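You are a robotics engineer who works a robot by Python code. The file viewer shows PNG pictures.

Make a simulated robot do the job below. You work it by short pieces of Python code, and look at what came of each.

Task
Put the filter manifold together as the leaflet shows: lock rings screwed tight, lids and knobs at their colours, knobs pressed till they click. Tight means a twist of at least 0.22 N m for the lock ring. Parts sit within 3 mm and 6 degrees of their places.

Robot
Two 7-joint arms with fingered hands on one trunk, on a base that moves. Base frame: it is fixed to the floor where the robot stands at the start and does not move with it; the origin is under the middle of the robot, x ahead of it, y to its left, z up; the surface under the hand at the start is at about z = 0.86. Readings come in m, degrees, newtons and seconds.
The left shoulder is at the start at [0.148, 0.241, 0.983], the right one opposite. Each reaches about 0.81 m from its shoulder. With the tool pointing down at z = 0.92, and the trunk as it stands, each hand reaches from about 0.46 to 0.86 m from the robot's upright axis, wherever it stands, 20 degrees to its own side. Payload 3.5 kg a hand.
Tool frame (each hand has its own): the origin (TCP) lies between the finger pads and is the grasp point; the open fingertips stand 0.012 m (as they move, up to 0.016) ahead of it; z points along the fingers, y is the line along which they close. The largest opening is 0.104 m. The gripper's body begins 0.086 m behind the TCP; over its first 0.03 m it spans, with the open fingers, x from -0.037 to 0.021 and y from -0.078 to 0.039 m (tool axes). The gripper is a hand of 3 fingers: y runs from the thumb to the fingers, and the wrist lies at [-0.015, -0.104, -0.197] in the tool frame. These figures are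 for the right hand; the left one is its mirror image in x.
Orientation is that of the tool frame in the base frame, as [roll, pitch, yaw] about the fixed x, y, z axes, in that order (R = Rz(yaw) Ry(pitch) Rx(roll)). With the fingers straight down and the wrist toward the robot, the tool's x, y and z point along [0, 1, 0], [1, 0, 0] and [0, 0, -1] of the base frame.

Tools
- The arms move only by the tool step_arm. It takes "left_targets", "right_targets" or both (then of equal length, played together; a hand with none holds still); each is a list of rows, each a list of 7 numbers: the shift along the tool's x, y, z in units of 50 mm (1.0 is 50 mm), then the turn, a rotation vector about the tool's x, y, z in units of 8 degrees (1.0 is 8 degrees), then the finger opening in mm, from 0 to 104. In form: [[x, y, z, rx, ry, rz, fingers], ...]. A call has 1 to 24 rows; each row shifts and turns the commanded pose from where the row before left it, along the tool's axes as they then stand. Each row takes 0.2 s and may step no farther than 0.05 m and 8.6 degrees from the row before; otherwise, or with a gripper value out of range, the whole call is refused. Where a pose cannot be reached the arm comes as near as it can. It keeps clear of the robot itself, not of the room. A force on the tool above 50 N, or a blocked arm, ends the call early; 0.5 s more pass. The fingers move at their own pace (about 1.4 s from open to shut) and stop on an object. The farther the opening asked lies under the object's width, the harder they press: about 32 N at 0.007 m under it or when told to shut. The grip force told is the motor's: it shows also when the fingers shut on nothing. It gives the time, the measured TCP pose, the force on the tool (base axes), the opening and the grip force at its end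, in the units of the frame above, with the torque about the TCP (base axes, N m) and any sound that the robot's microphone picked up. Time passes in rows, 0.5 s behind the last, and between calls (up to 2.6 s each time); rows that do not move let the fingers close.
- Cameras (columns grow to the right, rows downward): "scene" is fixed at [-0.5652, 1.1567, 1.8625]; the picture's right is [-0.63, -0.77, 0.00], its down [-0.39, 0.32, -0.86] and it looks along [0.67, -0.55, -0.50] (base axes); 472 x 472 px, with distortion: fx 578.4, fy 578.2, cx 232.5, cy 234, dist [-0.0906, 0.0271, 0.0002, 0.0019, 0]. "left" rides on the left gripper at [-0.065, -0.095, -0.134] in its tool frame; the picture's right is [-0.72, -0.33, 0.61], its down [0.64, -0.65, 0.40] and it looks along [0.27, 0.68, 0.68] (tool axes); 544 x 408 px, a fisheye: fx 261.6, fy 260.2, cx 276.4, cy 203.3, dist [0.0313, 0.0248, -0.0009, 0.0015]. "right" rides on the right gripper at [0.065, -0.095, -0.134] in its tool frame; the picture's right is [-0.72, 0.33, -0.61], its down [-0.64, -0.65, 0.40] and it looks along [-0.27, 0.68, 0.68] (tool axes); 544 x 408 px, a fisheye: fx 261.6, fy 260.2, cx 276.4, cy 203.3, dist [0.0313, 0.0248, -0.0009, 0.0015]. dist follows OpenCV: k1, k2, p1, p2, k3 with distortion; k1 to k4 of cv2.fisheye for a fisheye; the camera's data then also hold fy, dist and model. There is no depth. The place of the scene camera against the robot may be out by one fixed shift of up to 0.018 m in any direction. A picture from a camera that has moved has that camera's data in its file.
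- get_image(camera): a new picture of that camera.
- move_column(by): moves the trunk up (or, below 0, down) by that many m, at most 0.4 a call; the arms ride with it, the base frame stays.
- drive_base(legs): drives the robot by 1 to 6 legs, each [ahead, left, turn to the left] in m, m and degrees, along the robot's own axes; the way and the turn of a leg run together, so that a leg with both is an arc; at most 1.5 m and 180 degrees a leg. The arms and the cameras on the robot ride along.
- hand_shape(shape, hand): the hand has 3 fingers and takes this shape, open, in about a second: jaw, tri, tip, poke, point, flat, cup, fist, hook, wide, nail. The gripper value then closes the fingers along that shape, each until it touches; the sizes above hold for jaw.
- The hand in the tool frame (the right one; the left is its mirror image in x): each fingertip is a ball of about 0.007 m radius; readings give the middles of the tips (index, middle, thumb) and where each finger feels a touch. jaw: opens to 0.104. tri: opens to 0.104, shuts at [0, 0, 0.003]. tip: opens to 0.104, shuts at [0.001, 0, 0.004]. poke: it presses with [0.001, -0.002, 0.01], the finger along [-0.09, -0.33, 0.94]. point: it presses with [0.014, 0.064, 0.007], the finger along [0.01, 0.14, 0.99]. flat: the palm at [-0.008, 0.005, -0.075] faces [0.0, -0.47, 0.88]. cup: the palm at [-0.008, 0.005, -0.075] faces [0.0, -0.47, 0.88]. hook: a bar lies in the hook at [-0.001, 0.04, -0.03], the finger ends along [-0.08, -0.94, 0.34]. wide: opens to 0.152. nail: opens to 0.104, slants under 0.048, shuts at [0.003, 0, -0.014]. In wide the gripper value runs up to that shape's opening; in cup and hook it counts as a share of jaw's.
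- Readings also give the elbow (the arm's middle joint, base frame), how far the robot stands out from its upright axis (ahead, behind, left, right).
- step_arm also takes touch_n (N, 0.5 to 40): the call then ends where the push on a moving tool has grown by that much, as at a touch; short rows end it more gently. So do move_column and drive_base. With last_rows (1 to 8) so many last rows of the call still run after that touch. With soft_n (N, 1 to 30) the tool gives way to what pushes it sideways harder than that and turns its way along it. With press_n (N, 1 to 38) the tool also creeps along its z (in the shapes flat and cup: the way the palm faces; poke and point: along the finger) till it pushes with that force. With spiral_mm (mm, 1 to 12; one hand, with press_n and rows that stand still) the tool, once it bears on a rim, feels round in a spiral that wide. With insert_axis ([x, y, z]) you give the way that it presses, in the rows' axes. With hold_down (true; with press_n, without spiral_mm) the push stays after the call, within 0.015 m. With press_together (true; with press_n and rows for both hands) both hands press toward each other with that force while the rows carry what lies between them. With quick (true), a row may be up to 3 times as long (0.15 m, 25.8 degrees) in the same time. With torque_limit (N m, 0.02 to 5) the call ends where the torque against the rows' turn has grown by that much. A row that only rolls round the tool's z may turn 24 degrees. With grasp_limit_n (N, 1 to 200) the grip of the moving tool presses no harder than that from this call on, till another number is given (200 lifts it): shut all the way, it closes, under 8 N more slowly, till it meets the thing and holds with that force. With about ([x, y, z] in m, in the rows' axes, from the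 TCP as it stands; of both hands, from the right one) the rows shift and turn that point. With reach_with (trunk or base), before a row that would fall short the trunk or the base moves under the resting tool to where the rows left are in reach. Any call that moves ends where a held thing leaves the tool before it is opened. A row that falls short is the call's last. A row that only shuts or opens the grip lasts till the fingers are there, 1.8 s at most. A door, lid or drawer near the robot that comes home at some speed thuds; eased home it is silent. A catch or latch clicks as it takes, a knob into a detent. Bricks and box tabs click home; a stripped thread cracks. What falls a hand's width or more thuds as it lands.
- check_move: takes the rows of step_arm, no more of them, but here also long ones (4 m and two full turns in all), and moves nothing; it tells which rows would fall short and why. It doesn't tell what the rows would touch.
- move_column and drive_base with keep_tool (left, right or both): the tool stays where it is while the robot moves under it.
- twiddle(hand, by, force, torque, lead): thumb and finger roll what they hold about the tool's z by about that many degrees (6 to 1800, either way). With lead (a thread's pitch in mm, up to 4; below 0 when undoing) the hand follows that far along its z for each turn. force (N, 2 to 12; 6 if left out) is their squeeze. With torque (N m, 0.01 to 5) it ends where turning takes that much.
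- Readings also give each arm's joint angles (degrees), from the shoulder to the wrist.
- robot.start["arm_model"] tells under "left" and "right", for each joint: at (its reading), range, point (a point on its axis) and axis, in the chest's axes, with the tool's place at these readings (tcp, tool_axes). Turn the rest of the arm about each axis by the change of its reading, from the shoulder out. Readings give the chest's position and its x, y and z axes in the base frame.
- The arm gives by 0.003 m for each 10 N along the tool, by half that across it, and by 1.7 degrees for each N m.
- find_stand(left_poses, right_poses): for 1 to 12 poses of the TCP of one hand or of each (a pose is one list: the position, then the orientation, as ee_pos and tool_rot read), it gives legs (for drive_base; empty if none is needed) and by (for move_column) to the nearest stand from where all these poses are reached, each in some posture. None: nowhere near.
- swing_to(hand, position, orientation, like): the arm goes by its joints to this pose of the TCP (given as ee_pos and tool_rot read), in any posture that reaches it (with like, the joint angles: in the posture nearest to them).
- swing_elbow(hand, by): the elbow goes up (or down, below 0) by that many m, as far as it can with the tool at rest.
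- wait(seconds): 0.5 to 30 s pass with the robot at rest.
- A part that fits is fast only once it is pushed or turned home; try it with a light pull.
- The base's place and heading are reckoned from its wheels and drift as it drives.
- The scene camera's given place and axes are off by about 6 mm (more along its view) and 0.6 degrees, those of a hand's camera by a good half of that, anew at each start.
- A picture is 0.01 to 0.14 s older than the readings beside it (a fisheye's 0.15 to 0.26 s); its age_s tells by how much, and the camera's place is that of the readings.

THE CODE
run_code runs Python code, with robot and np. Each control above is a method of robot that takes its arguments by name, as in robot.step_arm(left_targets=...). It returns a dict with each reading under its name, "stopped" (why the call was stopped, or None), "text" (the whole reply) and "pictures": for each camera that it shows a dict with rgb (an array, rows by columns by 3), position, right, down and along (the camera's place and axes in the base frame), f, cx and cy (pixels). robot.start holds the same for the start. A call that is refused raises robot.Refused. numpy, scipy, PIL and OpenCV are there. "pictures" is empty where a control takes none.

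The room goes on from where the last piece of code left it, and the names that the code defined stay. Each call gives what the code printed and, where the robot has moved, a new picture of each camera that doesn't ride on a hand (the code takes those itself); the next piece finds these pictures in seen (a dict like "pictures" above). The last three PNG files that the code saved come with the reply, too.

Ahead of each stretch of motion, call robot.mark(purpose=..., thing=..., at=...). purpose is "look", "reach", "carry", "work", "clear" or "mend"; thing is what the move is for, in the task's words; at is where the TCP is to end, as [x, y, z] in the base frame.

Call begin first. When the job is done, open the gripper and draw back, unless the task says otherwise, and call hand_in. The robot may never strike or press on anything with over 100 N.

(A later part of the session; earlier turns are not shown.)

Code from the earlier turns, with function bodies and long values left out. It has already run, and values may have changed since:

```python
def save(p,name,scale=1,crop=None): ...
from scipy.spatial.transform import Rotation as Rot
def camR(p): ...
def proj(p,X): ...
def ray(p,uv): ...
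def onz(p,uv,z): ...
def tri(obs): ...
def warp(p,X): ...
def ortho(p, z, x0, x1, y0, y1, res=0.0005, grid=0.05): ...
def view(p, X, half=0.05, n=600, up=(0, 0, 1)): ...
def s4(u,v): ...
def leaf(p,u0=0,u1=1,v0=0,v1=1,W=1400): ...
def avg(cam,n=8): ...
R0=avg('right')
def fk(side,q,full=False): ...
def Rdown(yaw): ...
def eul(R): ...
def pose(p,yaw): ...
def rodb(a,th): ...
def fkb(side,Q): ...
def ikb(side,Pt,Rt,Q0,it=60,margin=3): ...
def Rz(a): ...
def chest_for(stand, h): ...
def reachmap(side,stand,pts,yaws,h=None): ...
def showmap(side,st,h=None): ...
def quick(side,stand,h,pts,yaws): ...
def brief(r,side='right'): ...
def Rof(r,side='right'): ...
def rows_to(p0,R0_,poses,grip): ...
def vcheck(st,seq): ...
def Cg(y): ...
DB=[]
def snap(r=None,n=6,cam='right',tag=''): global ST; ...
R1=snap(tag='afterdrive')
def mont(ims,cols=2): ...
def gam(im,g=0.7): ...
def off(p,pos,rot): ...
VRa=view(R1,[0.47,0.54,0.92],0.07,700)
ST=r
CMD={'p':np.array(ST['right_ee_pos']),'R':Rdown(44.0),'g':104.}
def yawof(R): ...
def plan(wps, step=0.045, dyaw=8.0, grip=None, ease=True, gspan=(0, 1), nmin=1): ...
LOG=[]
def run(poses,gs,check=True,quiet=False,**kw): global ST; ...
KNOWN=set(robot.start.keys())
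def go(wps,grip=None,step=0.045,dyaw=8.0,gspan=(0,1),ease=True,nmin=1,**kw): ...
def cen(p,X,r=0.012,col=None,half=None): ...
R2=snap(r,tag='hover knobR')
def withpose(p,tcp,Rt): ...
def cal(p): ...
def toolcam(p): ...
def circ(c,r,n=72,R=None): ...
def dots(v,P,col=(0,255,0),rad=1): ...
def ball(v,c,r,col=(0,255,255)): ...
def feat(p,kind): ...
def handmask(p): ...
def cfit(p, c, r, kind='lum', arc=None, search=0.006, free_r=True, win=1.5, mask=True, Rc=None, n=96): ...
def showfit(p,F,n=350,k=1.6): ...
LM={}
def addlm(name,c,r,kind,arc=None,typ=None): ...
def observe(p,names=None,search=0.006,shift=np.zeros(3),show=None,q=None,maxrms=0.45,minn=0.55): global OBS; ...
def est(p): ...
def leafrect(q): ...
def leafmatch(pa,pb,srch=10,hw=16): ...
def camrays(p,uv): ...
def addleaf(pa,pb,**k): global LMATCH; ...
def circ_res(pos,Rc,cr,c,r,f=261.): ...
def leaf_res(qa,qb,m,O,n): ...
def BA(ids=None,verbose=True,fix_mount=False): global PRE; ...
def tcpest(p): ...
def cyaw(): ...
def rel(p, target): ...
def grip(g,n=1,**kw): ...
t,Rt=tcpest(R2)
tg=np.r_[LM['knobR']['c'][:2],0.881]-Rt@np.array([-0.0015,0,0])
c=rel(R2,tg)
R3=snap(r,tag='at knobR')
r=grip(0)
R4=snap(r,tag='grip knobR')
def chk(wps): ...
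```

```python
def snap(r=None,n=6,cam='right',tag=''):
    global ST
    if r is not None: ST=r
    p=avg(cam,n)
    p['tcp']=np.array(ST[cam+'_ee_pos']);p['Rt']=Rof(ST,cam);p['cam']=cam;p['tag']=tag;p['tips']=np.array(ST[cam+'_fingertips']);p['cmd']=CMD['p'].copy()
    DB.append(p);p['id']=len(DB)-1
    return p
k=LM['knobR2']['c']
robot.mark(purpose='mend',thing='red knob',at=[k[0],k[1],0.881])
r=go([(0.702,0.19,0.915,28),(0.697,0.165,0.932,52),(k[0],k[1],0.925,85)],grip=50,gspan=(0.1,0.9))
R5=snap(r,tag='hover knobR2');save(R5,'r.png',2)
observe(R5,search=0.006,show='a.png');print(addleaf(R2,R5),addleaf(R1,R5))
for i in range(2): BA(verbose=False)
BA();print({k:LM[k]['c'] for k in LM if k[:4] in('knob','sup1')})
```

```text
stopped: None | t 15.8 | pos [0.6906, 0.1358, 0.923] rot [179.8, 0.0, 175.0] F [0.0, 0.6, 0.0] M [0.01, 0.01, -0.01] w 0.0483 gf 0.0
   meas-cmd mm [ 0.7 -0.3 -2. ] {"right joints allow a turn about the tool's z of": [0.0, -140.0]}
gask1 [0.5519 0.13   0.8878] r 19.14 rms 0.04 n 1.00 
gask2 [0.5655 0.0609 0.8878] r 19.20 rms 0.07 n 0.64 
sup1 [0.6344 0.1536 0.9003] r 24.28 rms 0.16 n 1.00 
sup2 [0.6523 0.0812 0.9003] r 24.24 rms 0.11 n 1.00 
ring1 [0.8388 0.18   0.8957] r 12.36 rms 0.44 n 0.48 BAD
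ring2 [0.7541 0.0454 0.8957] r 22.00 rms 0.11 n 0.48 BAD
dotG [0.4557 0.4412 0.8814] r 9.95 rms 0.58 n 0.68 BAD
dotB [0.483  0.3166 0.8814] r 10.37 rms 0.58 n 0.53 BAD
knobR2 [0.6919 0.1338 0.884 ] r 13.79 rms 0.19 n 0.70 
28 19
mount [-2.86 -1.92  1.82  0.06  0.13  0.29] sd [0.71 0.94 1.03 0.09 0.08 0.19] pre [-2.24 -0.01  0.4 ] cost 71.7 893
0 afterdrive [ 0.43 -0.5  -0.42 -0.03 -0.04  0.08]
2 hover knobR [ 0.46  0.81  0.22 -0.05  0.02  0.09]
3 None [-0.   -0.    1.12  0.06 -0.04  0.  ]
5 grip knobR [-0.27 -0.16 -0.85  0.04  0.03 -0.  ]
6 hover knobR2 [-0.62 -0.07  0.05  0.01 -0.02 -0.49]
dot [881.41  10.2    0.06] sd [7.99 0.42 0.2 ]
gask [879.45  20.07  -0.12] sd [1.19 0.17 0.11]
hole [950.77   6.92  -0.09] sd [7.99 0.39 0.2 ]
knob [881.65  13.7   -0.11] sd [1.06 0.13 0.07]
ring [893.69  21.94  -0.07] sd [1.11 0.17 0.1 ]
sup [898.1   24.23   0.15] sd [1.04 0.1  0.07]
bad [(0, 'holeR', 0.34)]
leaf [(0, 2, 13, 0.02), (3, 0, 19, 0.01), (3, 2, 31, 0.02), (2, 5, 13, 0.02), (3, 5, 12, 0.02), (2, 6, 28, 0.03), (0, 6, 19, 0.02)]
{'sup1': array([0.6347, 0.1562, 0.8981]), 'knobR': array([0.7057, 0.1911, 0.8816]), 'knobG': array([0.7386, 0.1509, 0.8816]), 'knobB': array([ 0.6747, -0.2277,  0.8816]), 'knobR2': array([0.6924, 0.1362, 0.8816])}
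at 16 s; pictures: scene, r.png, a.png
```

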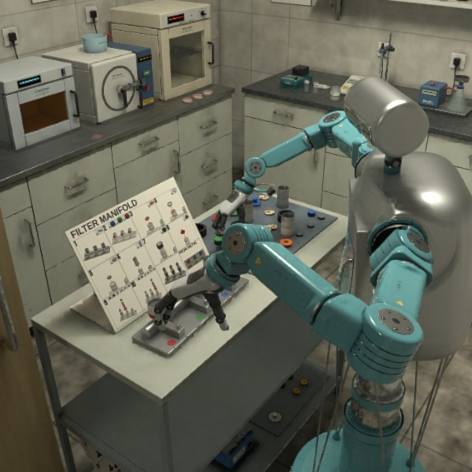

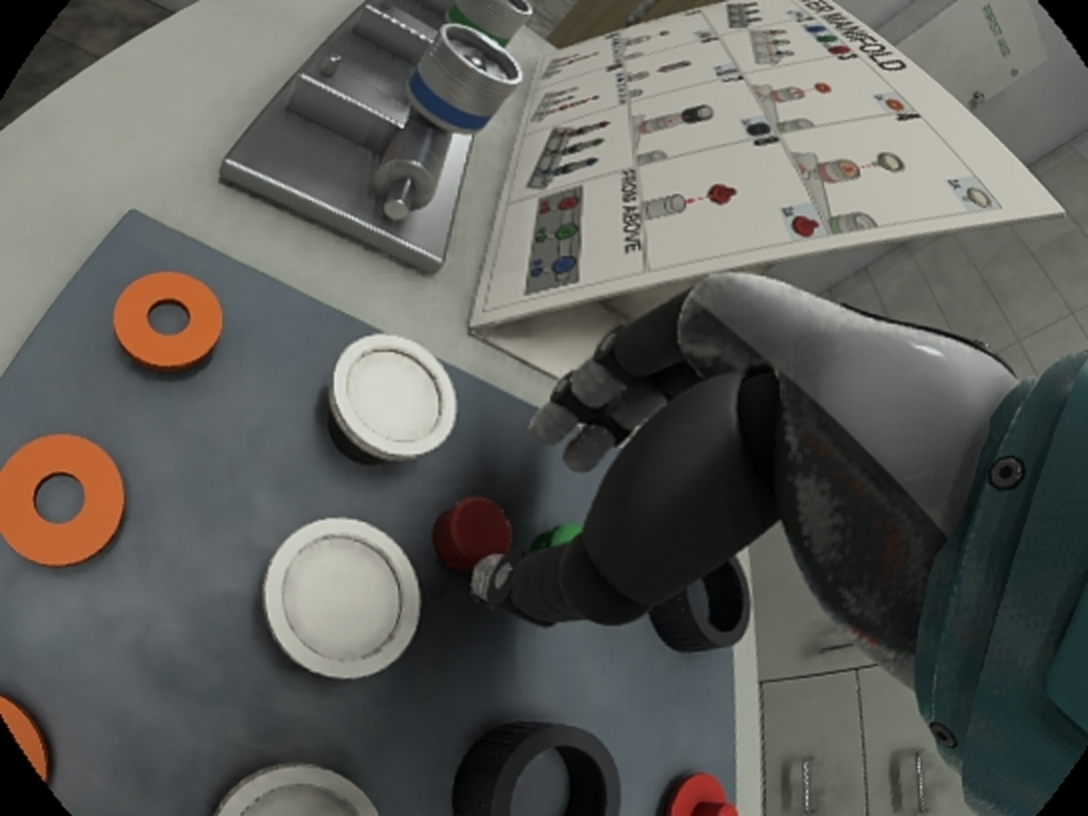

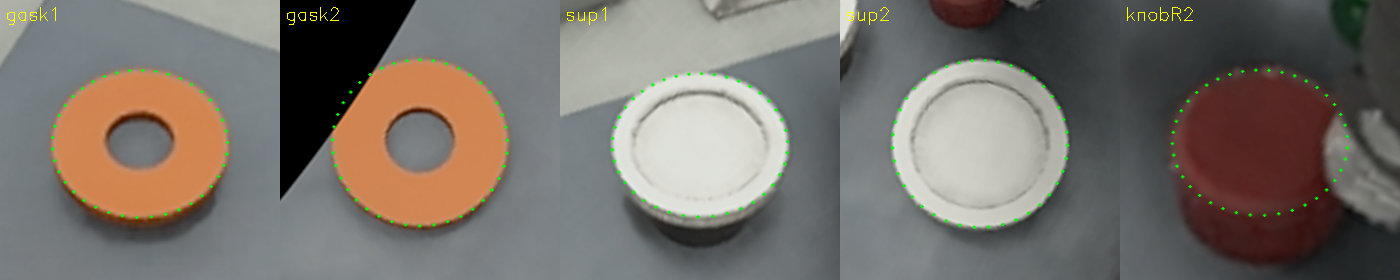

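```python
print(r['right_joint angles'],r['right_elbow'],r['chest position'])
for p in DB:
    if 'd' in p and not p.get('pre'):
        q=est(p);print(p['id'],'cam given-est (tool axes) mm',((p['position']-q['position'])@q['Rt']*1000).round(1),'rot',np.degrees(Rot.from_matrix(camR(p)@camR(q).T).as_rotvec()@q['Rt']).round(2),'d',p['d'].round(2),eul(q['Rt']).round(2))
t,Rt=tcpest(R5);print('knob in tool',(LM['knobR2']['c']-t)@Rt)
def jfk(r):
    P,R=fk('right',r['right_joint angles']);c=np.array(r['chest position']);C=np.array(r['chest axes']).T
    return c+C@P,eul(C@R)
print(jfk(r))
```

```text
[92.4, 77.4, -112.8, 93.9, 114.3, -32.6, -42.4] [0.55, -0.1753, 1.2369] [0.1018, 0.1268, 1.258]
0 cam given-est (tool axes) mm [ 2.8  2.4 -1.2] rot [-0.06 -0.07 -0.22] d [ 0.43 -0.5  -0.42 -0.03 -0.04  0.08] [180.    -0.05 134.08]
2 cam given-est (tool axes) mm [ 2.6  3.3 -1.9] rot [-0.   -0.12 -0.16] d [ 0.46  0.81  0.22 -0.05  0.02  0.09] [179.94   0.13 116.49]
5 cam given-est (tool axes) mm [ 3.7  3.4 -1.9] rot [ 0.01 -0.06 -0.24] d [-0.27 -0.16 -0.85  0.04  0.03 -0.  ] [179.91   0.15 116.4 ]
6 cam given-est (tool axes) mm [ 2.1  2.3 -1.9] rot [ 0.03 -0.22 -0.77] d [-0.62 -0.07  0.05  0.01 -0.02 -0.49] [179.79   0.02 174.51]
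knob in tool [-0.0024  0.0005  0.0414]
(array([0.6898, 0.1358, 0.9235]), array([179.6937,   0.086 , 174.9479]))
at 16 s; pictures: none, as the robot has not moved
```

```python
import inspect
def intool(p,k): 
    t,Rt=tcpest(p);return (LM[k]['c']-t)@Rt
t,Rt=tcpest(R5);tg=np.r_[LM['knobR2']['c'][:2],0.879]-Rt@np.array([-0.0015,0,0]);c=rel(R5,tg);print(tg,c)
r=go([(c[0],c[1],c[2]+0.02,85),(c[0],c[1],c[2],85)],step=0.02,grip=45)
R6=snap(r,tag='at knobR2');print(r['right_fingertips'])
F=cfit(toolcam(R6),[-0.0015,0,-0.003],0.0137,'red',(180,95),0.006,Rc=np.diag([1,-1,-1.]))
print(F and (F['c'],F['r'],F['rms'],F['n']))
ims=[gam(view(toolcam(R6),[0,0,0],0.05,700,up=(0,0,-1)))]
if F and np.abs(F['c'][:2]).max()<0.005 and F['rms']<0.4:
    r=grip(0);print(r['right_fingertips'])
    R7=snap(r,tag='grip knobR');ims.append(gam(view(toolcam(R7),[0,0,0],0.05,700,up=(0,0,-1))))
save(mont(ims),'a.png')
```

```text
[0.6909 0.1363 0.879 ] [0.6908 0.1367 0.881 ]
stopped: None | t 17.0 | pos [0.6926, 0.1385, 0.8801] rot [179.8, 0.1, 174.9] F [-0.4, -0.4, 0.8] M [0.01, 0.0, 0.0] w 0.0438 gf 0.1
   meas-cmd mm [ 1.8  1.8 -0.9] {"right joints allow a turn about the tool's z of": [0.0, -130.0]}
[[0.0062, 0.0293, 0.0041], [-0.0106, 0.0291, 0.0037], [0.0009, -0.0303, 0.0028]]
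(array([-0.0003, -0.0015, -0.003 ]), np.float64(0.013343037032721486), 0.18893899784322482, np.float64(0.54))
stopped: None | t 18.5 | pos [0.6925, 0.1383, 0.8803] rot [179.8, 0.1, 174.9] F [-0.5, 0.6, 0.2] M [0.01, 0.03, 0.0] w 0.0171 gf 22.2
   meas-cmd mm [ 1.7  1.6 -0.7] {'left_mean force': [-0.11, 0.05, -0.15], 'right_mean force': [-0.04, 0.0, 0.21], 'right_touch': [[0.0054, 0.011, 0.0041], [-0.0075, 0.0108, 0.0046], [0.0, -0.0142, 0.0026]], "right joints allow a turn about the tool's z of": [0.0, -130.0]}
[[0.0065, 0.0149, 0.0041], [-0.0113, 0.0137, 0.0043], [0.0, -0.0185, 0.0032]]
at 18 s; pictures: scene, a.png
```

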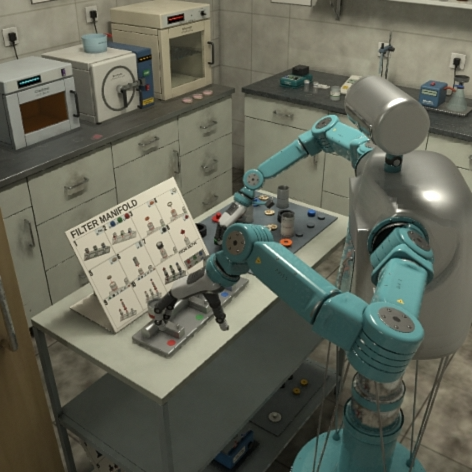

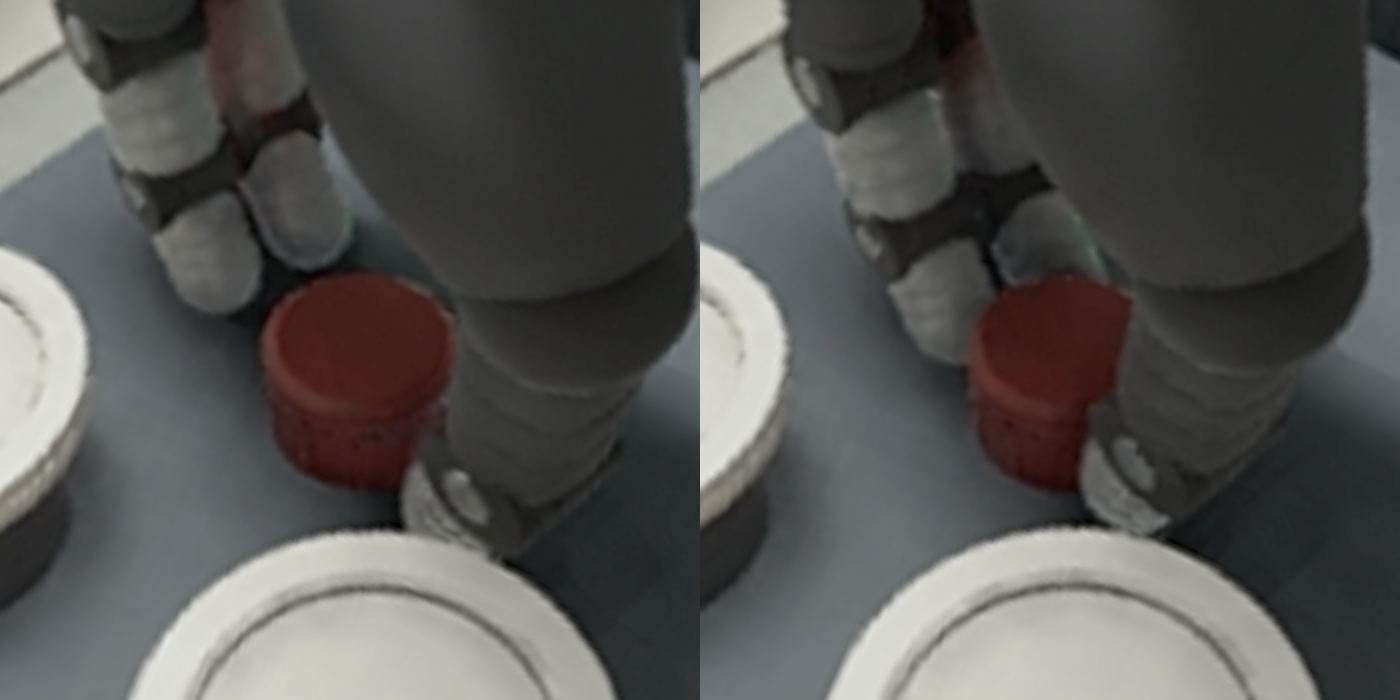

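```python
LM['knobR2']['alive']=False
va=view(est(R5),[0.50,0.295,0.9],0.04,700);vb=view(est(R1),[0.50,0.295,0.9],0.04,700);vc=view(est(R5),[0.565,0.31,0.935],0.04,700);vd=view(est(R0),[0.565,0.31,0.935],0.04,700)
save(mont([gam(va),gam(vb),gam(vc),gam(vd)]),'a.png')
TD=np.diag([1,-1,-1.])
def tcirc(T):
    T=np.array(T)[:,:2];A=2*(T[1:]-T[0]);b=(T[1:]**2).sum(1)-(T[0]**2).sum();c=np.linalg.solve(A,b);return c,np.linalg.norm(T[0]-c)
print(tcirc(r['right_touch']))
for z in (-0.003,-0.002,-0.001):
    F=cfit(toolcam(R7),[-0.0015,0,z],0.0137,'red',(-130,70),0.004,Rc=TD,free_r=False,mask=False);print(F and (F['c'],F['r'],F['rms'],F['n']))
    F=cfit(toolcam(R7),[-0.0015,0,z],0.0137,'red',(130,70),0.004,Rc=TD,free_r=False,mask=False);print(F and (F['c'],F['r'],F['rms'],F['n']))
```

```text
(array([-0.0009, -0.0008]), np.float64(0.013392744607478408))
(array([-0.0008, -0.0028, -0.003 ]), 0.0137, 0.3862470306059292, np.float64(1.0))
(array([ 0.0018,  0.0025, -0.003 ]), 0.0137, 0.5326456701752746, np.float64(0.4864864864864865))
(array([-0.0013, -0.0019, -0.002 ]), 0.0137, 0.4112849098994213, np.float64(1.0))
(array([ 0.0013,  0.0031, -0.002 ]), 0.0137, 0.6522280157495604, np.float64(0.5135135135135135))
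(array([-0.0018, -0.0011, -0.001 ]), 0.0137, 0.4330161579813329, np.float64(1.0))
(array([ 0.0007,  0.0038, -0.001 ]), 0.0137, 0.6573995741031697, np.float64(0.5135135135135135))
at 18 s; pictures: a.png
```

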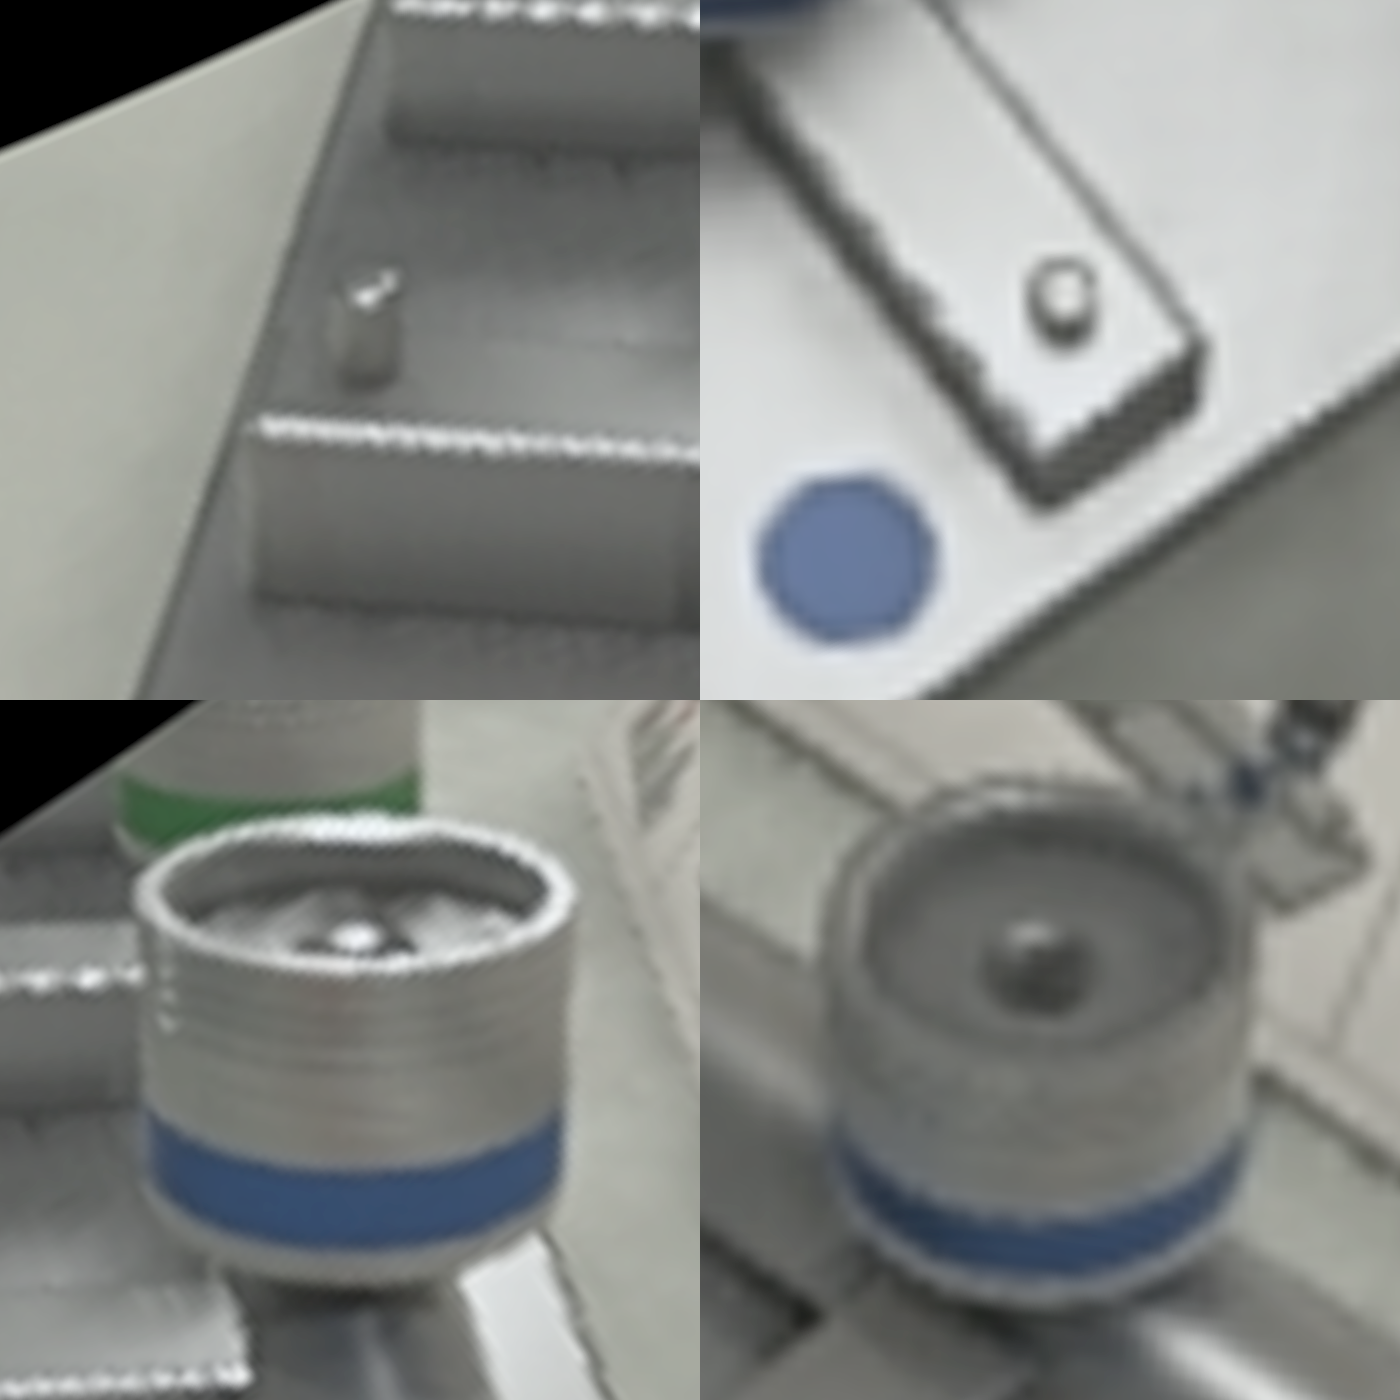

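```python
print('pin top',tri([(va,(366,278)),(vb,(365,288))]))
print('pin base',tri([(va,(367,372)),(vb,(363,318))]))
print('block corner top',tri([(va,(249,424)),(vb,(505,338))]))
print('block corner bottom',tri([(va,(258,597)),(vb,(497,408))]))
print('cup rim',tri([(vc,(356,193)),(vd,(340,215))]))
X,_=tri([(va,(366,278)),(vb,(365,288))])
PIN={'B':X}
q=est(R1)
v=view(q,[0.47,0.54,0.92],0.07,700)
VRa_=dict(VRa)
# pixel positions of pin tops in R1
uvR=proj(R1,onz(VRa,(175,487),0.9));vg=view(R1,[0.51,0.42,0.92],0.07,700);uvG=proj(R1,onz(vg,(267,566),0.9))
PIN['R']=onz(q,uvR,X[2]);PIN['G']=onz(q,uvG,X[2]);print(PIN,np.linalg.norm(PIN['R']-PIN['G']),np.linalg.norm(PIN['B']-PIN['G']))
```

```text
pin top (array([0.503 , 0.2924, 0.9111]), [array([-2.3,  0.6]), array([-1.8, -1.6])])
pin base (array([0.5034, 0.2923, 0.8993]), [array([-0.5,  0.1]), array([-0.4, -0.4])])
block corner top (array([0.4961, 0.2775, 0.8986]), [array([ 0.2, -0. ]), array([0.1, 0.1])])
block corner bottom (array([0.4959, 0.2781, 0.875 ]), [array([-4.5,  1. ]), array([-3.5, -2.7])])
cup rim (array([0.5654, 0.3129, 0.9532]), [array([ 1.7, -1.8]), array([-0.8,  2.3])])
{'B': array([0.503 , 0.2924, 0.9111]), 'R': array([0.4272, 0.5294, 0.9111]), 'G': array([0.4644, 0.411 , 0.9111])} 0.12405768983183696 0.12475657725605181
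at 18 s; pictures: none, as the robot has not moved
```

```python
def go(wps,grip=None,step=0.045,dyaw=8.0,gspan=(0,1),ease=True,nmin=1,still=0,**kw):
    ps,gs=plan(wps,step,dyaw,grip,ease,gspan,nmin)
    ps+= [ps[-1]]*still;gs+=[gs[-1]]*still
    return run(ps,gs,**kw)
KNOWN|={'left_mean force',"right joints allow a turn about the tool's z of"}
P=PIN['R']
robot.mark(purpose='carry',thing='red knob',at=[P[0],P[1],0.915])
r=go([(0.690,0.14,0.93,85),(0.61,0.2,0.99,90),(0.48,0.35,0.995,97),(P[0]+0.003,P[1]-0.015,0.975,100),(P[0],P[1],0.957,100)],still=2)
p=snap(r,tag='hover pinR');R8=p;save(p,'r.png',2);print(r['right_joint angles'])
for k in 'RGB': LM['dot'+k]['c']=onz(est(R1),proj(est(R1),LM['dot'+k]['c']),0.8755)
observe(p,search=0.005,show='a.png');print(addleaf(R1,p))
save(gam(view(toolcam(p),[0,0,0.03],0.05,1000,up=(0,0,-1))),'b.png')
```

```text
stopped: None | t 22.2 | pos [0.4266, 0.5297, 0.9567] rot [179.9, 0.2, -170.2] F [-0.3, 0.2, -0.4] M [-0.01, -0.02, 0.03] w 0.0131 gf 22.5
   meas-cmd mm [-0.6  0.3 -0.3] {'right_mean force': [-0.1, 0.4, -0.14], 'right_touch': [[0.0012, 0.0004, 0.0024], [-0.0109, 0.0233, 0.0063], [-0.0018, -0.0021, 0.0025]]}
[92.6, 8.2, -106.9, 72.0, 84.8, -36.4, 13.0]
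dotR [0.416  0.5614 0.8755] r 10.58 rms 0.32 n 0.91 
dotG [0.4537 0.4426 0.8755] r 10.71 rms 0.23 n 1.00 
10
at 22 s; pictures: scene, r.png, a.png, b.png
```

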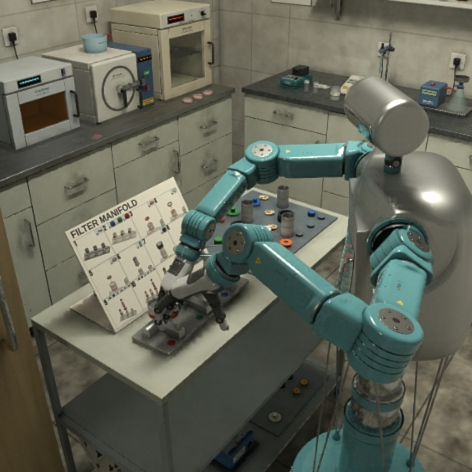

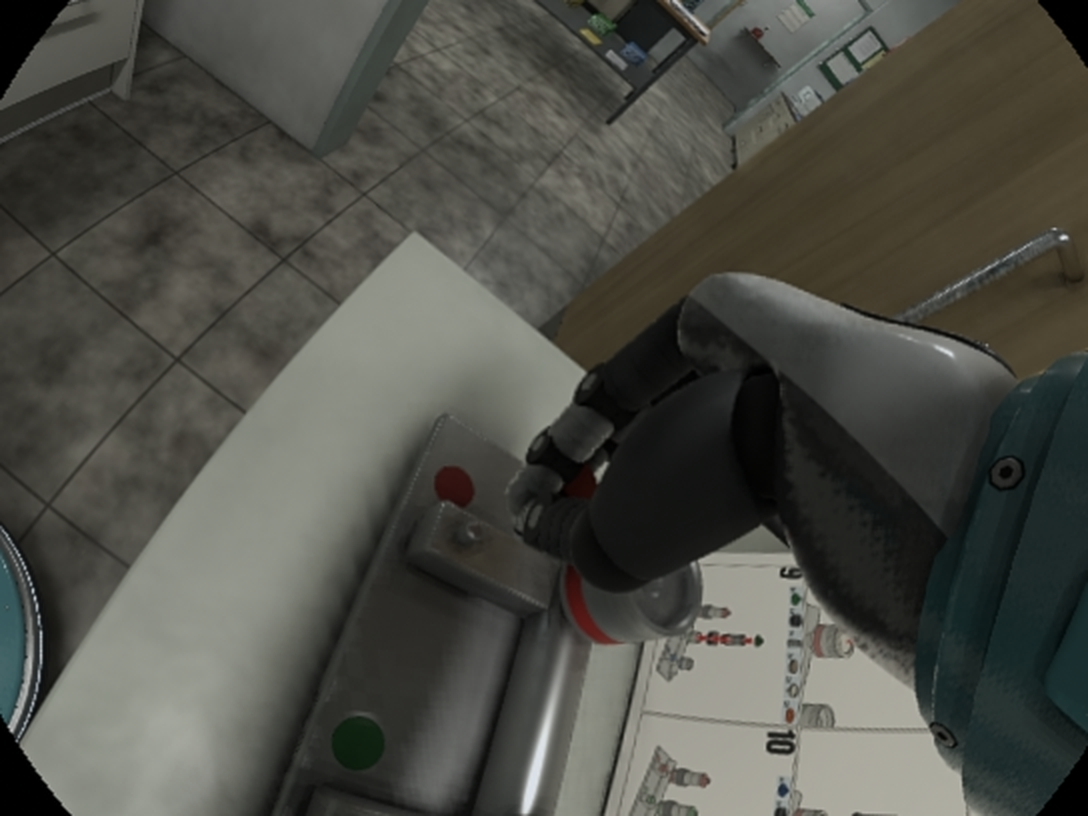

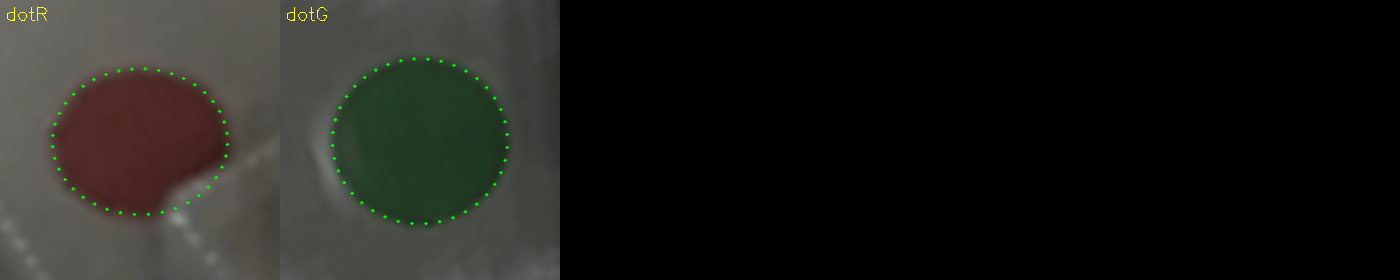

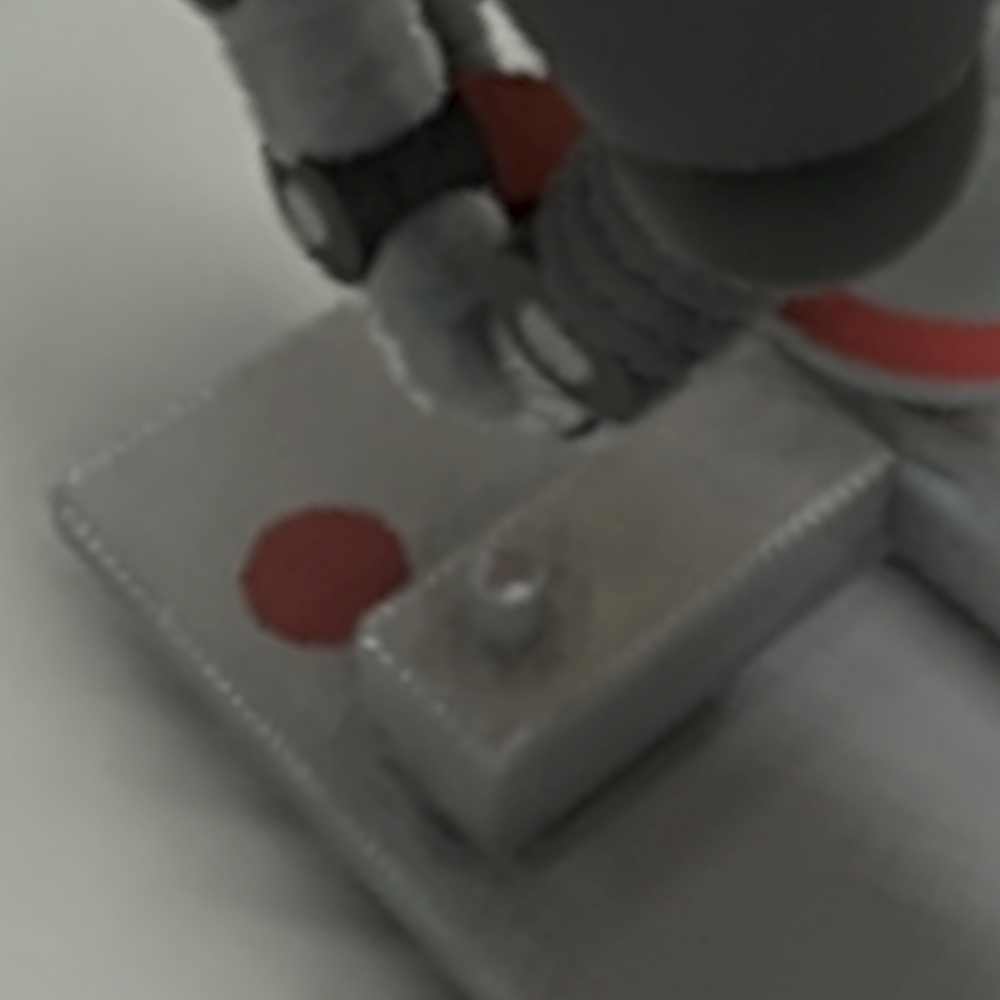

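```python
print(r['right_fingertips'],tcirc(r['right_touch']))
Lp=snap(cam='left',n=10);Sp=avg('scene')
T=np.array(r['right_ee_pos'])
v=view(toolcam(p),[0,0,0],0.035,700,up=(0,0,-1));v['rgb']=gam(v,0.55)
for t in p['tips']: ball(v,t,0.007)
dots(v,circ([-0.0064,0.0106,-0.002],0.0134,40));dots(v,circ([-0.0064,0.0106,0.0155],0.0134,40),(255,255,0))
save(mont([v,gam(view(Lp,T+[0,0,-0.015],0.06,700)),gam(view(Sp,T+[0,0,-0.015],0.07,700))]),'a.png')
```

```text
[[0.0055, -0.0052, -0.0033], [-0.0119, 0.0259, 0.007], [-0.0022, -0.0066, 0.0001]] (array([-0.009 ,  0.0096]), np.float64(0.013789511135466139))
at 22 s; pictures: a.png
```

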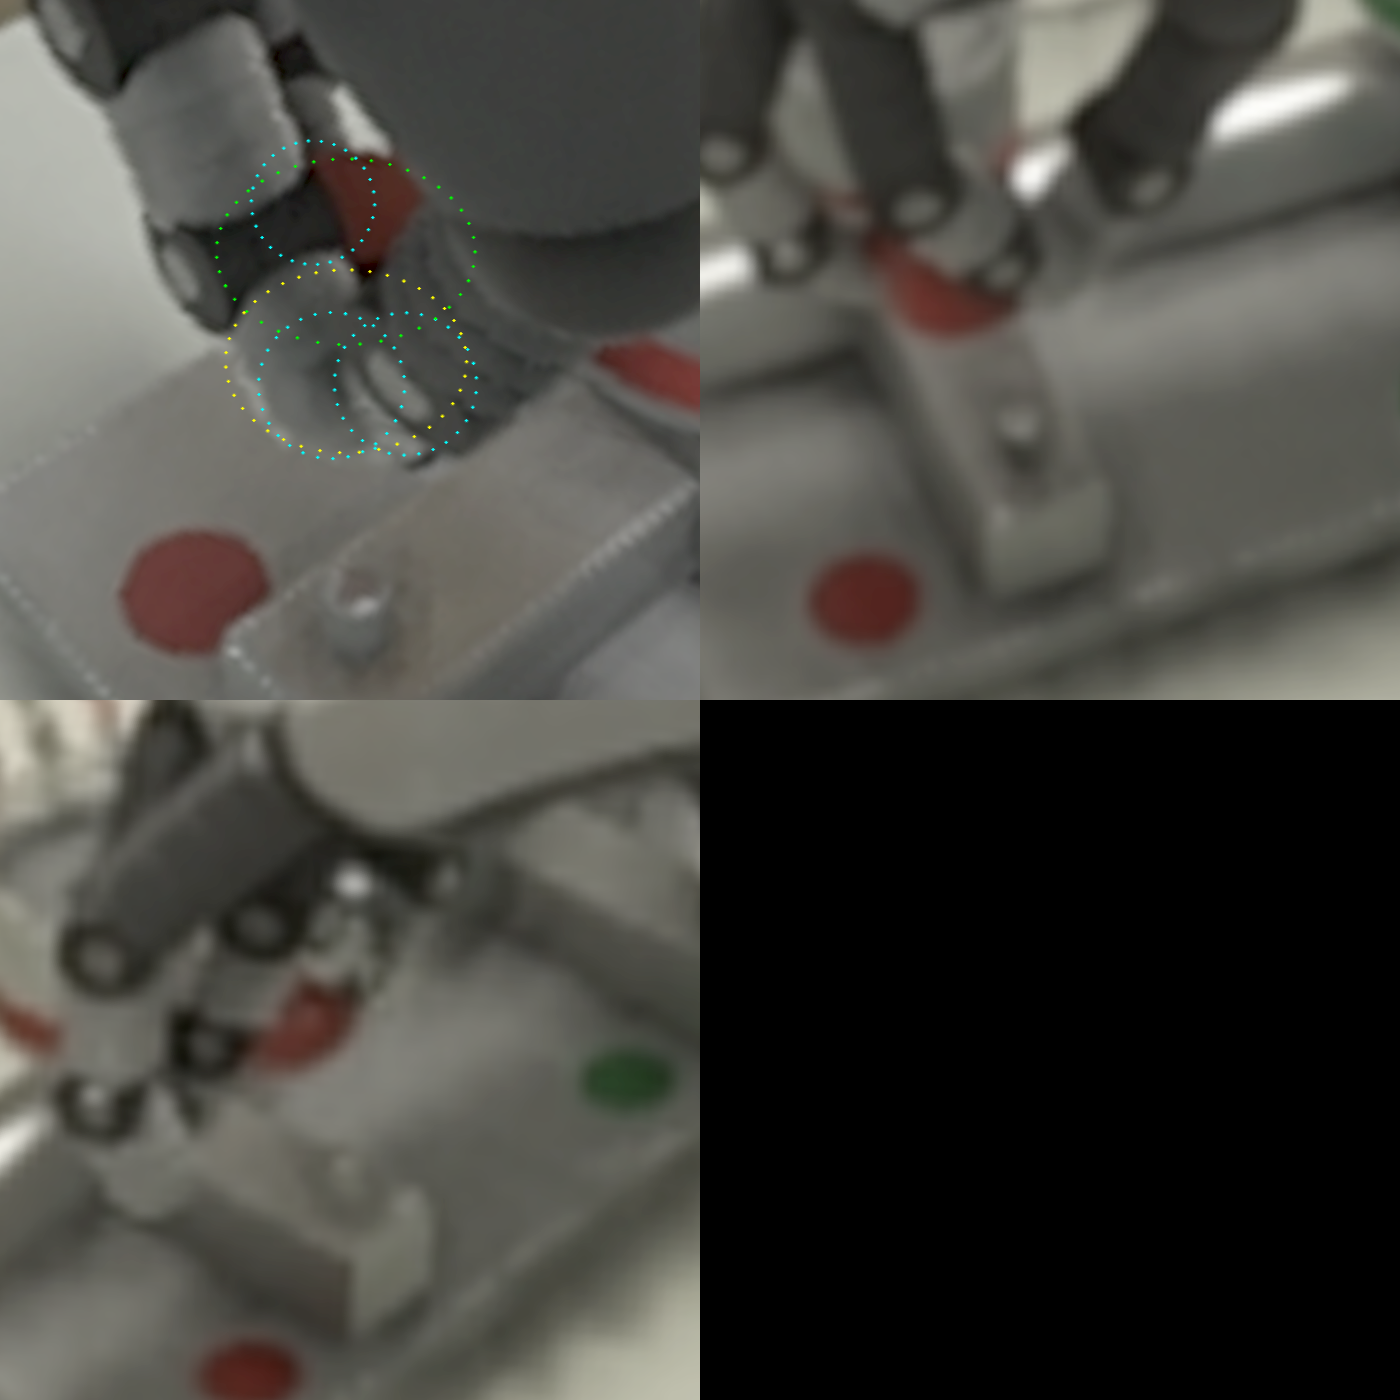

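```python
ax=(PIN['R']-PIN['B']);ax/=np.linalg.norm(ax);nx=np.array([ax[1],-ax[0],0]);print(ax,nx,np.degrees(np.arctan2(ax[1],ax[0])))
D=(PIN['R']+PIN['G'])/2+0.008*nx
tg=D-Rdown(104)@np.array([-0.0064,0.008,0]);print(D,tg)
robot.mark(purpose='mend',thing='red knob',at=[tg[0],tg[1],0.893])
r=go([(tg[0]-0.003,tg[1]+0.008,0.948,103),(tg[0],tg[1],0.925,104),(tg[0],tg[1],0.905,104)],step=0.03)
r=go([(tg[0],tg[1],0.888,104)],step=0.003,ease=False,touch_n=2.0)
p=snap(r,tag='setdown');print(r['right_fingertips'])
Lp=snap(cam='left',n=10);T=np.array(r['right_ee_pos'])
save(mont([gam(view(toolcam(p),[0,0,0.01],0.05,700,up=(0,0,-1))),gam(view(Lp,T+[0,0,-0.01],0.06,700))]),'a.png')
```

```text
[-0.3046  0.9525  0.    ] [0.9525 0.3046 0.    ] 107.73480794629505
[0.4534 0.4726 0.9111] [0.4492 0.4633 0.9111]
stopped: None | t 23.8 | pos [0.4491, 0.4652, 0.9039] rot [-179.9, 0.1, -166.1] F [-0.5, -0.8, -0.8] M [0.03, 0.01, -0.04] w 0.0113 gf 22.7
   meas-cmd mm [-0.1  1.9 -1.1] {'right_touch': [[0.0014, 0.0055, 0.0013], [-0.0164, 0.0195, 0.0054], [-0.0023, -0.0017, 0.0014]]}
stopped: stopped in row 6 (right hand): the force on the tool changed by as much as was asked; the commanded pose now lies on the row's line, as far along as the tool got | t 25.8 | pos [0.4481, 0.4633, 0.8886] rot [-180.0, 0.2, -166.2] F [-0.6, 0.9, 1.2] M [0.01, 0.01, 0.0] w 0.0127 gf 25.5
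   meas-cmd mm [-1.1 -0.   0.6] {'right_touch': [[0.0024, 0.0018, 0.0018], [-0.0103, 0.0226, 0.0065], [-0.0022, -0.0029, 0.0009]], 'stopped in row 6 (right hand)': "the force on the tool changed by as much as was asked; the commanded pose now lies on the row's line, as far along as the tool got"}
[[0.0045, -0.0025, -0.0005], [-0.0113, 0.025, 0.0064], [-0.0021, -0.0074, -0.0004]]
at 26 s; pictures: scene, a.png
```

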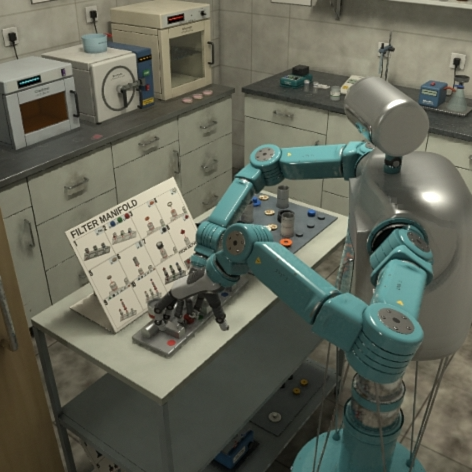

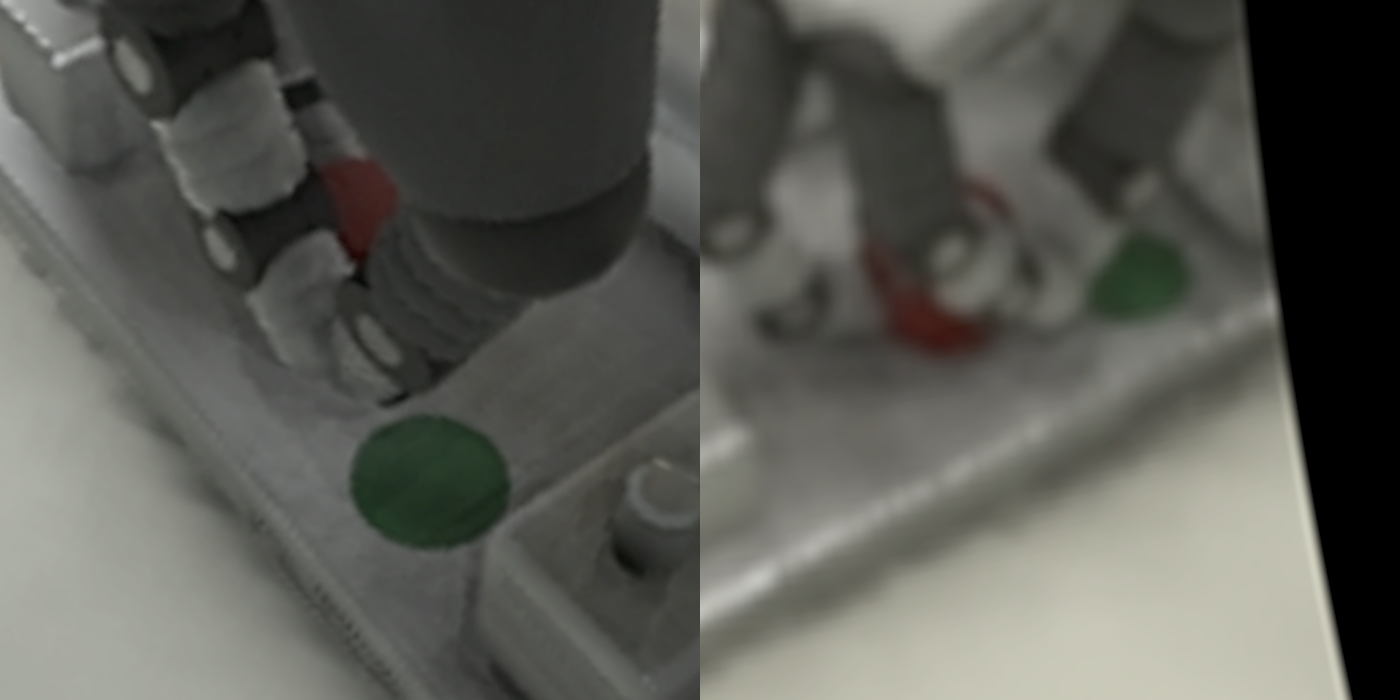

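```python
r=run([(CMD['p'].copy(),CMD['R'].copy())]*6,[18.,26.,34.,44.,54.,54.],check=False)
p=snap(r,tag='released');print(r['right_fingertips'])
Lp=snap(cam='left',n=10);T=np.array(r['right_ee_pos'])
save(mont([gam(view(toolcam(p),[0,0,0.01],0.05,700,up=(0,0,-1))),gam(view(Lp,T+[0,0,-0.01],0.06,700))]),'a.png');save(p,'r.png',2)
```

```text
stopped: None | t 28.3 | pos [0.4473, 0.4671, 0.8907] rot [179.8, 0.1, -165.9] F [-0.9, 7.2, 0.3] M [-0.07, -0.02, 0.03] w 0.0515 gf 0.1
   meas-cmd mm [-0.8  3.8  2.1] {'right_mean force': [-0.37, 1.24, 1.13], 'right_touch': [None, [-0.0114, 0.0546, -0.0088], [-0.0012, -0.0447, -0.0086]]}
[[0.0065, 0.0341, 0.0041], [-0.0112, 0.0337, 0.004], [-0.0004, -0.0325, 0.0028]]
at 28 s; pictures: scene, a.png, r.png
```

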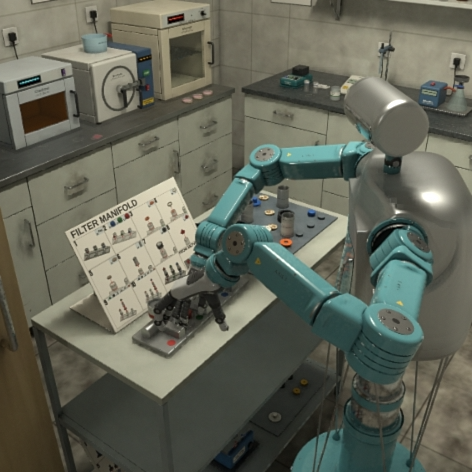

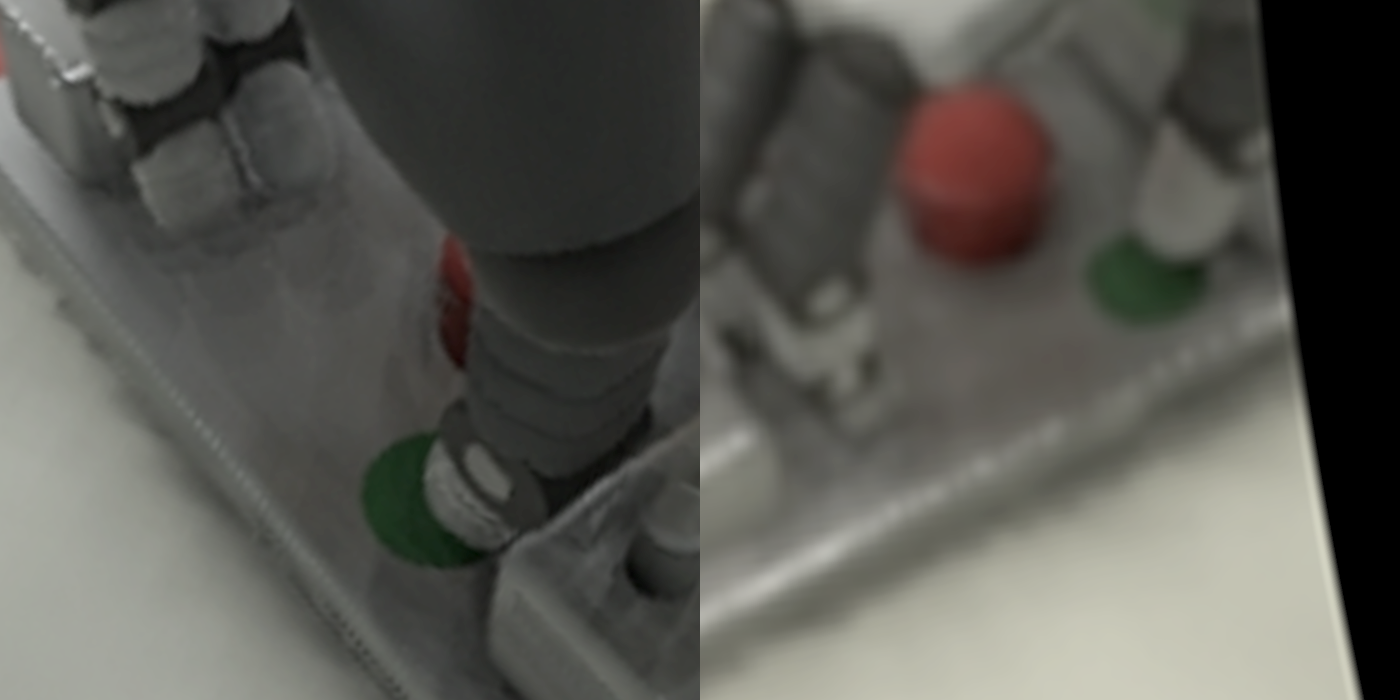

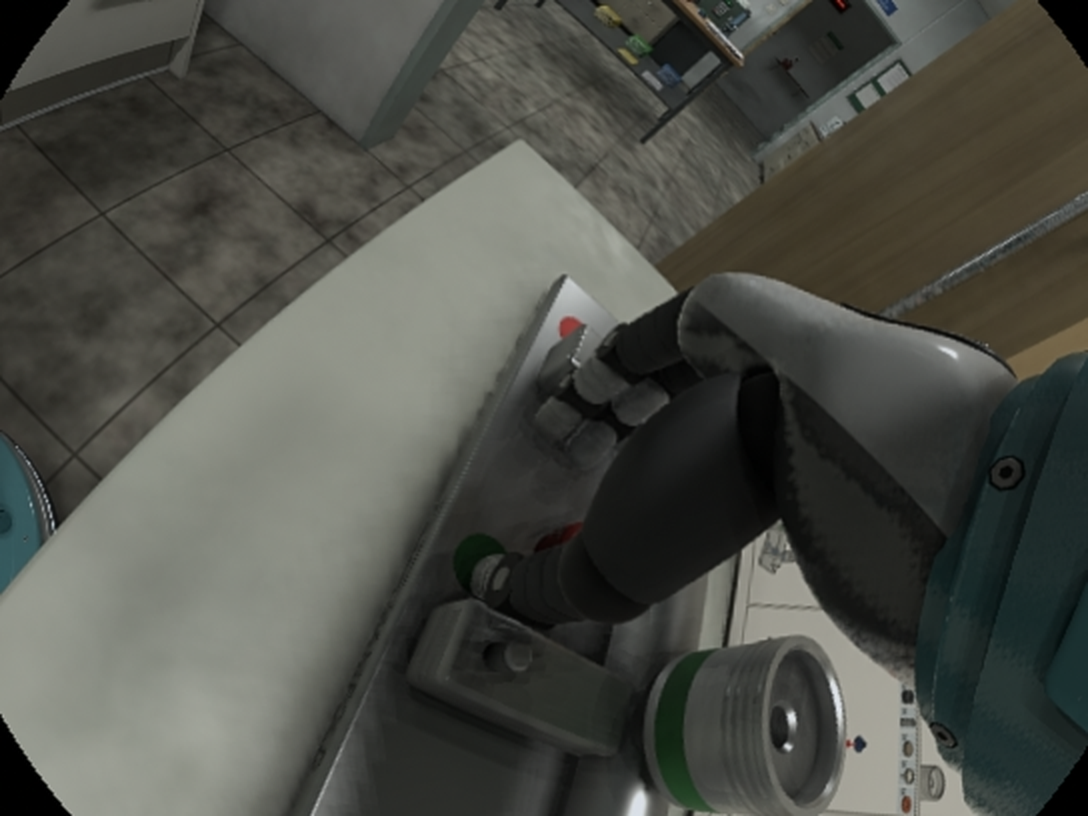

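```python
R9=p
for i in range(2): BA(verbose=False)
BA()
print({k:LM[k]['c'] for k in LM if k[:3] in('dot','hol')})
L1=DB[1]
for q in (L1,Lp):
    for k in ['dotR','dotG','holeR']:
        F=cfit(q,LM[k]['c'],LM[k]['r'],LM[k]['kind'],None,0.008)
        if F: print(k,(F['c']-LM[k]['c'])*1000,F['rms'],F['n'])
v=view(Lp,T+[0,0,-0.01],0.06,700)
X=onz(v,(277,147),0.875+0.017);print(X)
F=cfit(Lp,X,0.0137,'red',(180,95),0.004);print(F['c'],F['r'],F['rms']);Kn=F['c']
save(mont([showfit(Lp,F,600,3)]),'a.png')
```

```text
mount [-3.06 -1.3   2.18  0.09  0.16  0.32] sd [0.51 0.67 0.84 0.08 0.07 0.11] pre [-2.08  0.59  0.37] cost 89.0 953
0 afterdrive [ 1.02 -0.49 -0.37 -0.03 -0.03  0.04]
2 hover knobR [ 0.35  0.86  0.31 -0.04  0.03  0.06]
3 None [-0.    0.    0.99  0.05 -0.03  0.  ]
5 grip knobR [-0.41 -0.09 -0.69  0.05  0.03 -0.02]
6 hover knobR2 [-0.51 -0.28  0.19  0.05 -0.01 -0.52]
9 hover pinR [-0.29  0.09 -0.32 -0.03 -0.02  0.1 ]
dot [874.01  10.82  -0.16] sd [1.6  0.15 0.1 ]
gask [879.41  20.05  -0.13] sd [1.14 0.17 0.11]
hole [950.76   6.91  -0.09] sd [7.99 0.39 0.2 ]
knob [881.48  13.7   -0.11] sd [1.03 0.12 0.07]
ring [893.43  21.93  -0.09] sd [1.07 0.17 0.1 ]
sup [897.98  24.21   0.14] sd [1.   0.1  0.07]
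bad [(0, 'holeR', 0.34), (9, 'dotR', 0.36)]
leaf [(0, 2, 13, 0.02), (3, 0, 19, 0.02), (3, 2, 31, 0.02), (2, 5, 13, 0.02), (3, 5, 12, 0.02), (2, 6, 28, 0.03), (0, 6, 19, 0.02), (0, 9, 10, 0.05)]
{'dotR': array([0.4159, 0.5624, 0.874 ]), 'dotG': array([0.4538, 0.4433, 0.874 ]), 'dotB': array([0.4917, 0.3238, 0.874 ]), 'holeR': array([0.488 , 0.548 , 0.9508]), 'holeG': array([0.5254, 0.4306, 0.9508])}
dotR [8.3919 3.2698 0.    ] 0.0925815413692071 1.0
dotG [9.6088 1.6991 0.    ] 0.11409310919907917 1.0
holeR [5.3377 6.9076 0.    ] 0.2996069138735793 1.0
dotR [8.6232 3.1119 0.    ] 0.06144305100941092 1.0
dotG [9.3814 2.0282 0.    ] 0.45824252987134967 0.8541666666666666
holeR [5.5254 6.7555 0.    ] 0.21691115762800758 1.0
[0.486  0.4695 0.892 ]
[0.4886 0.4694 0.892 ] 0.011372014130509296 0.14302883301858915
at 28 s; pictures: a.png
```

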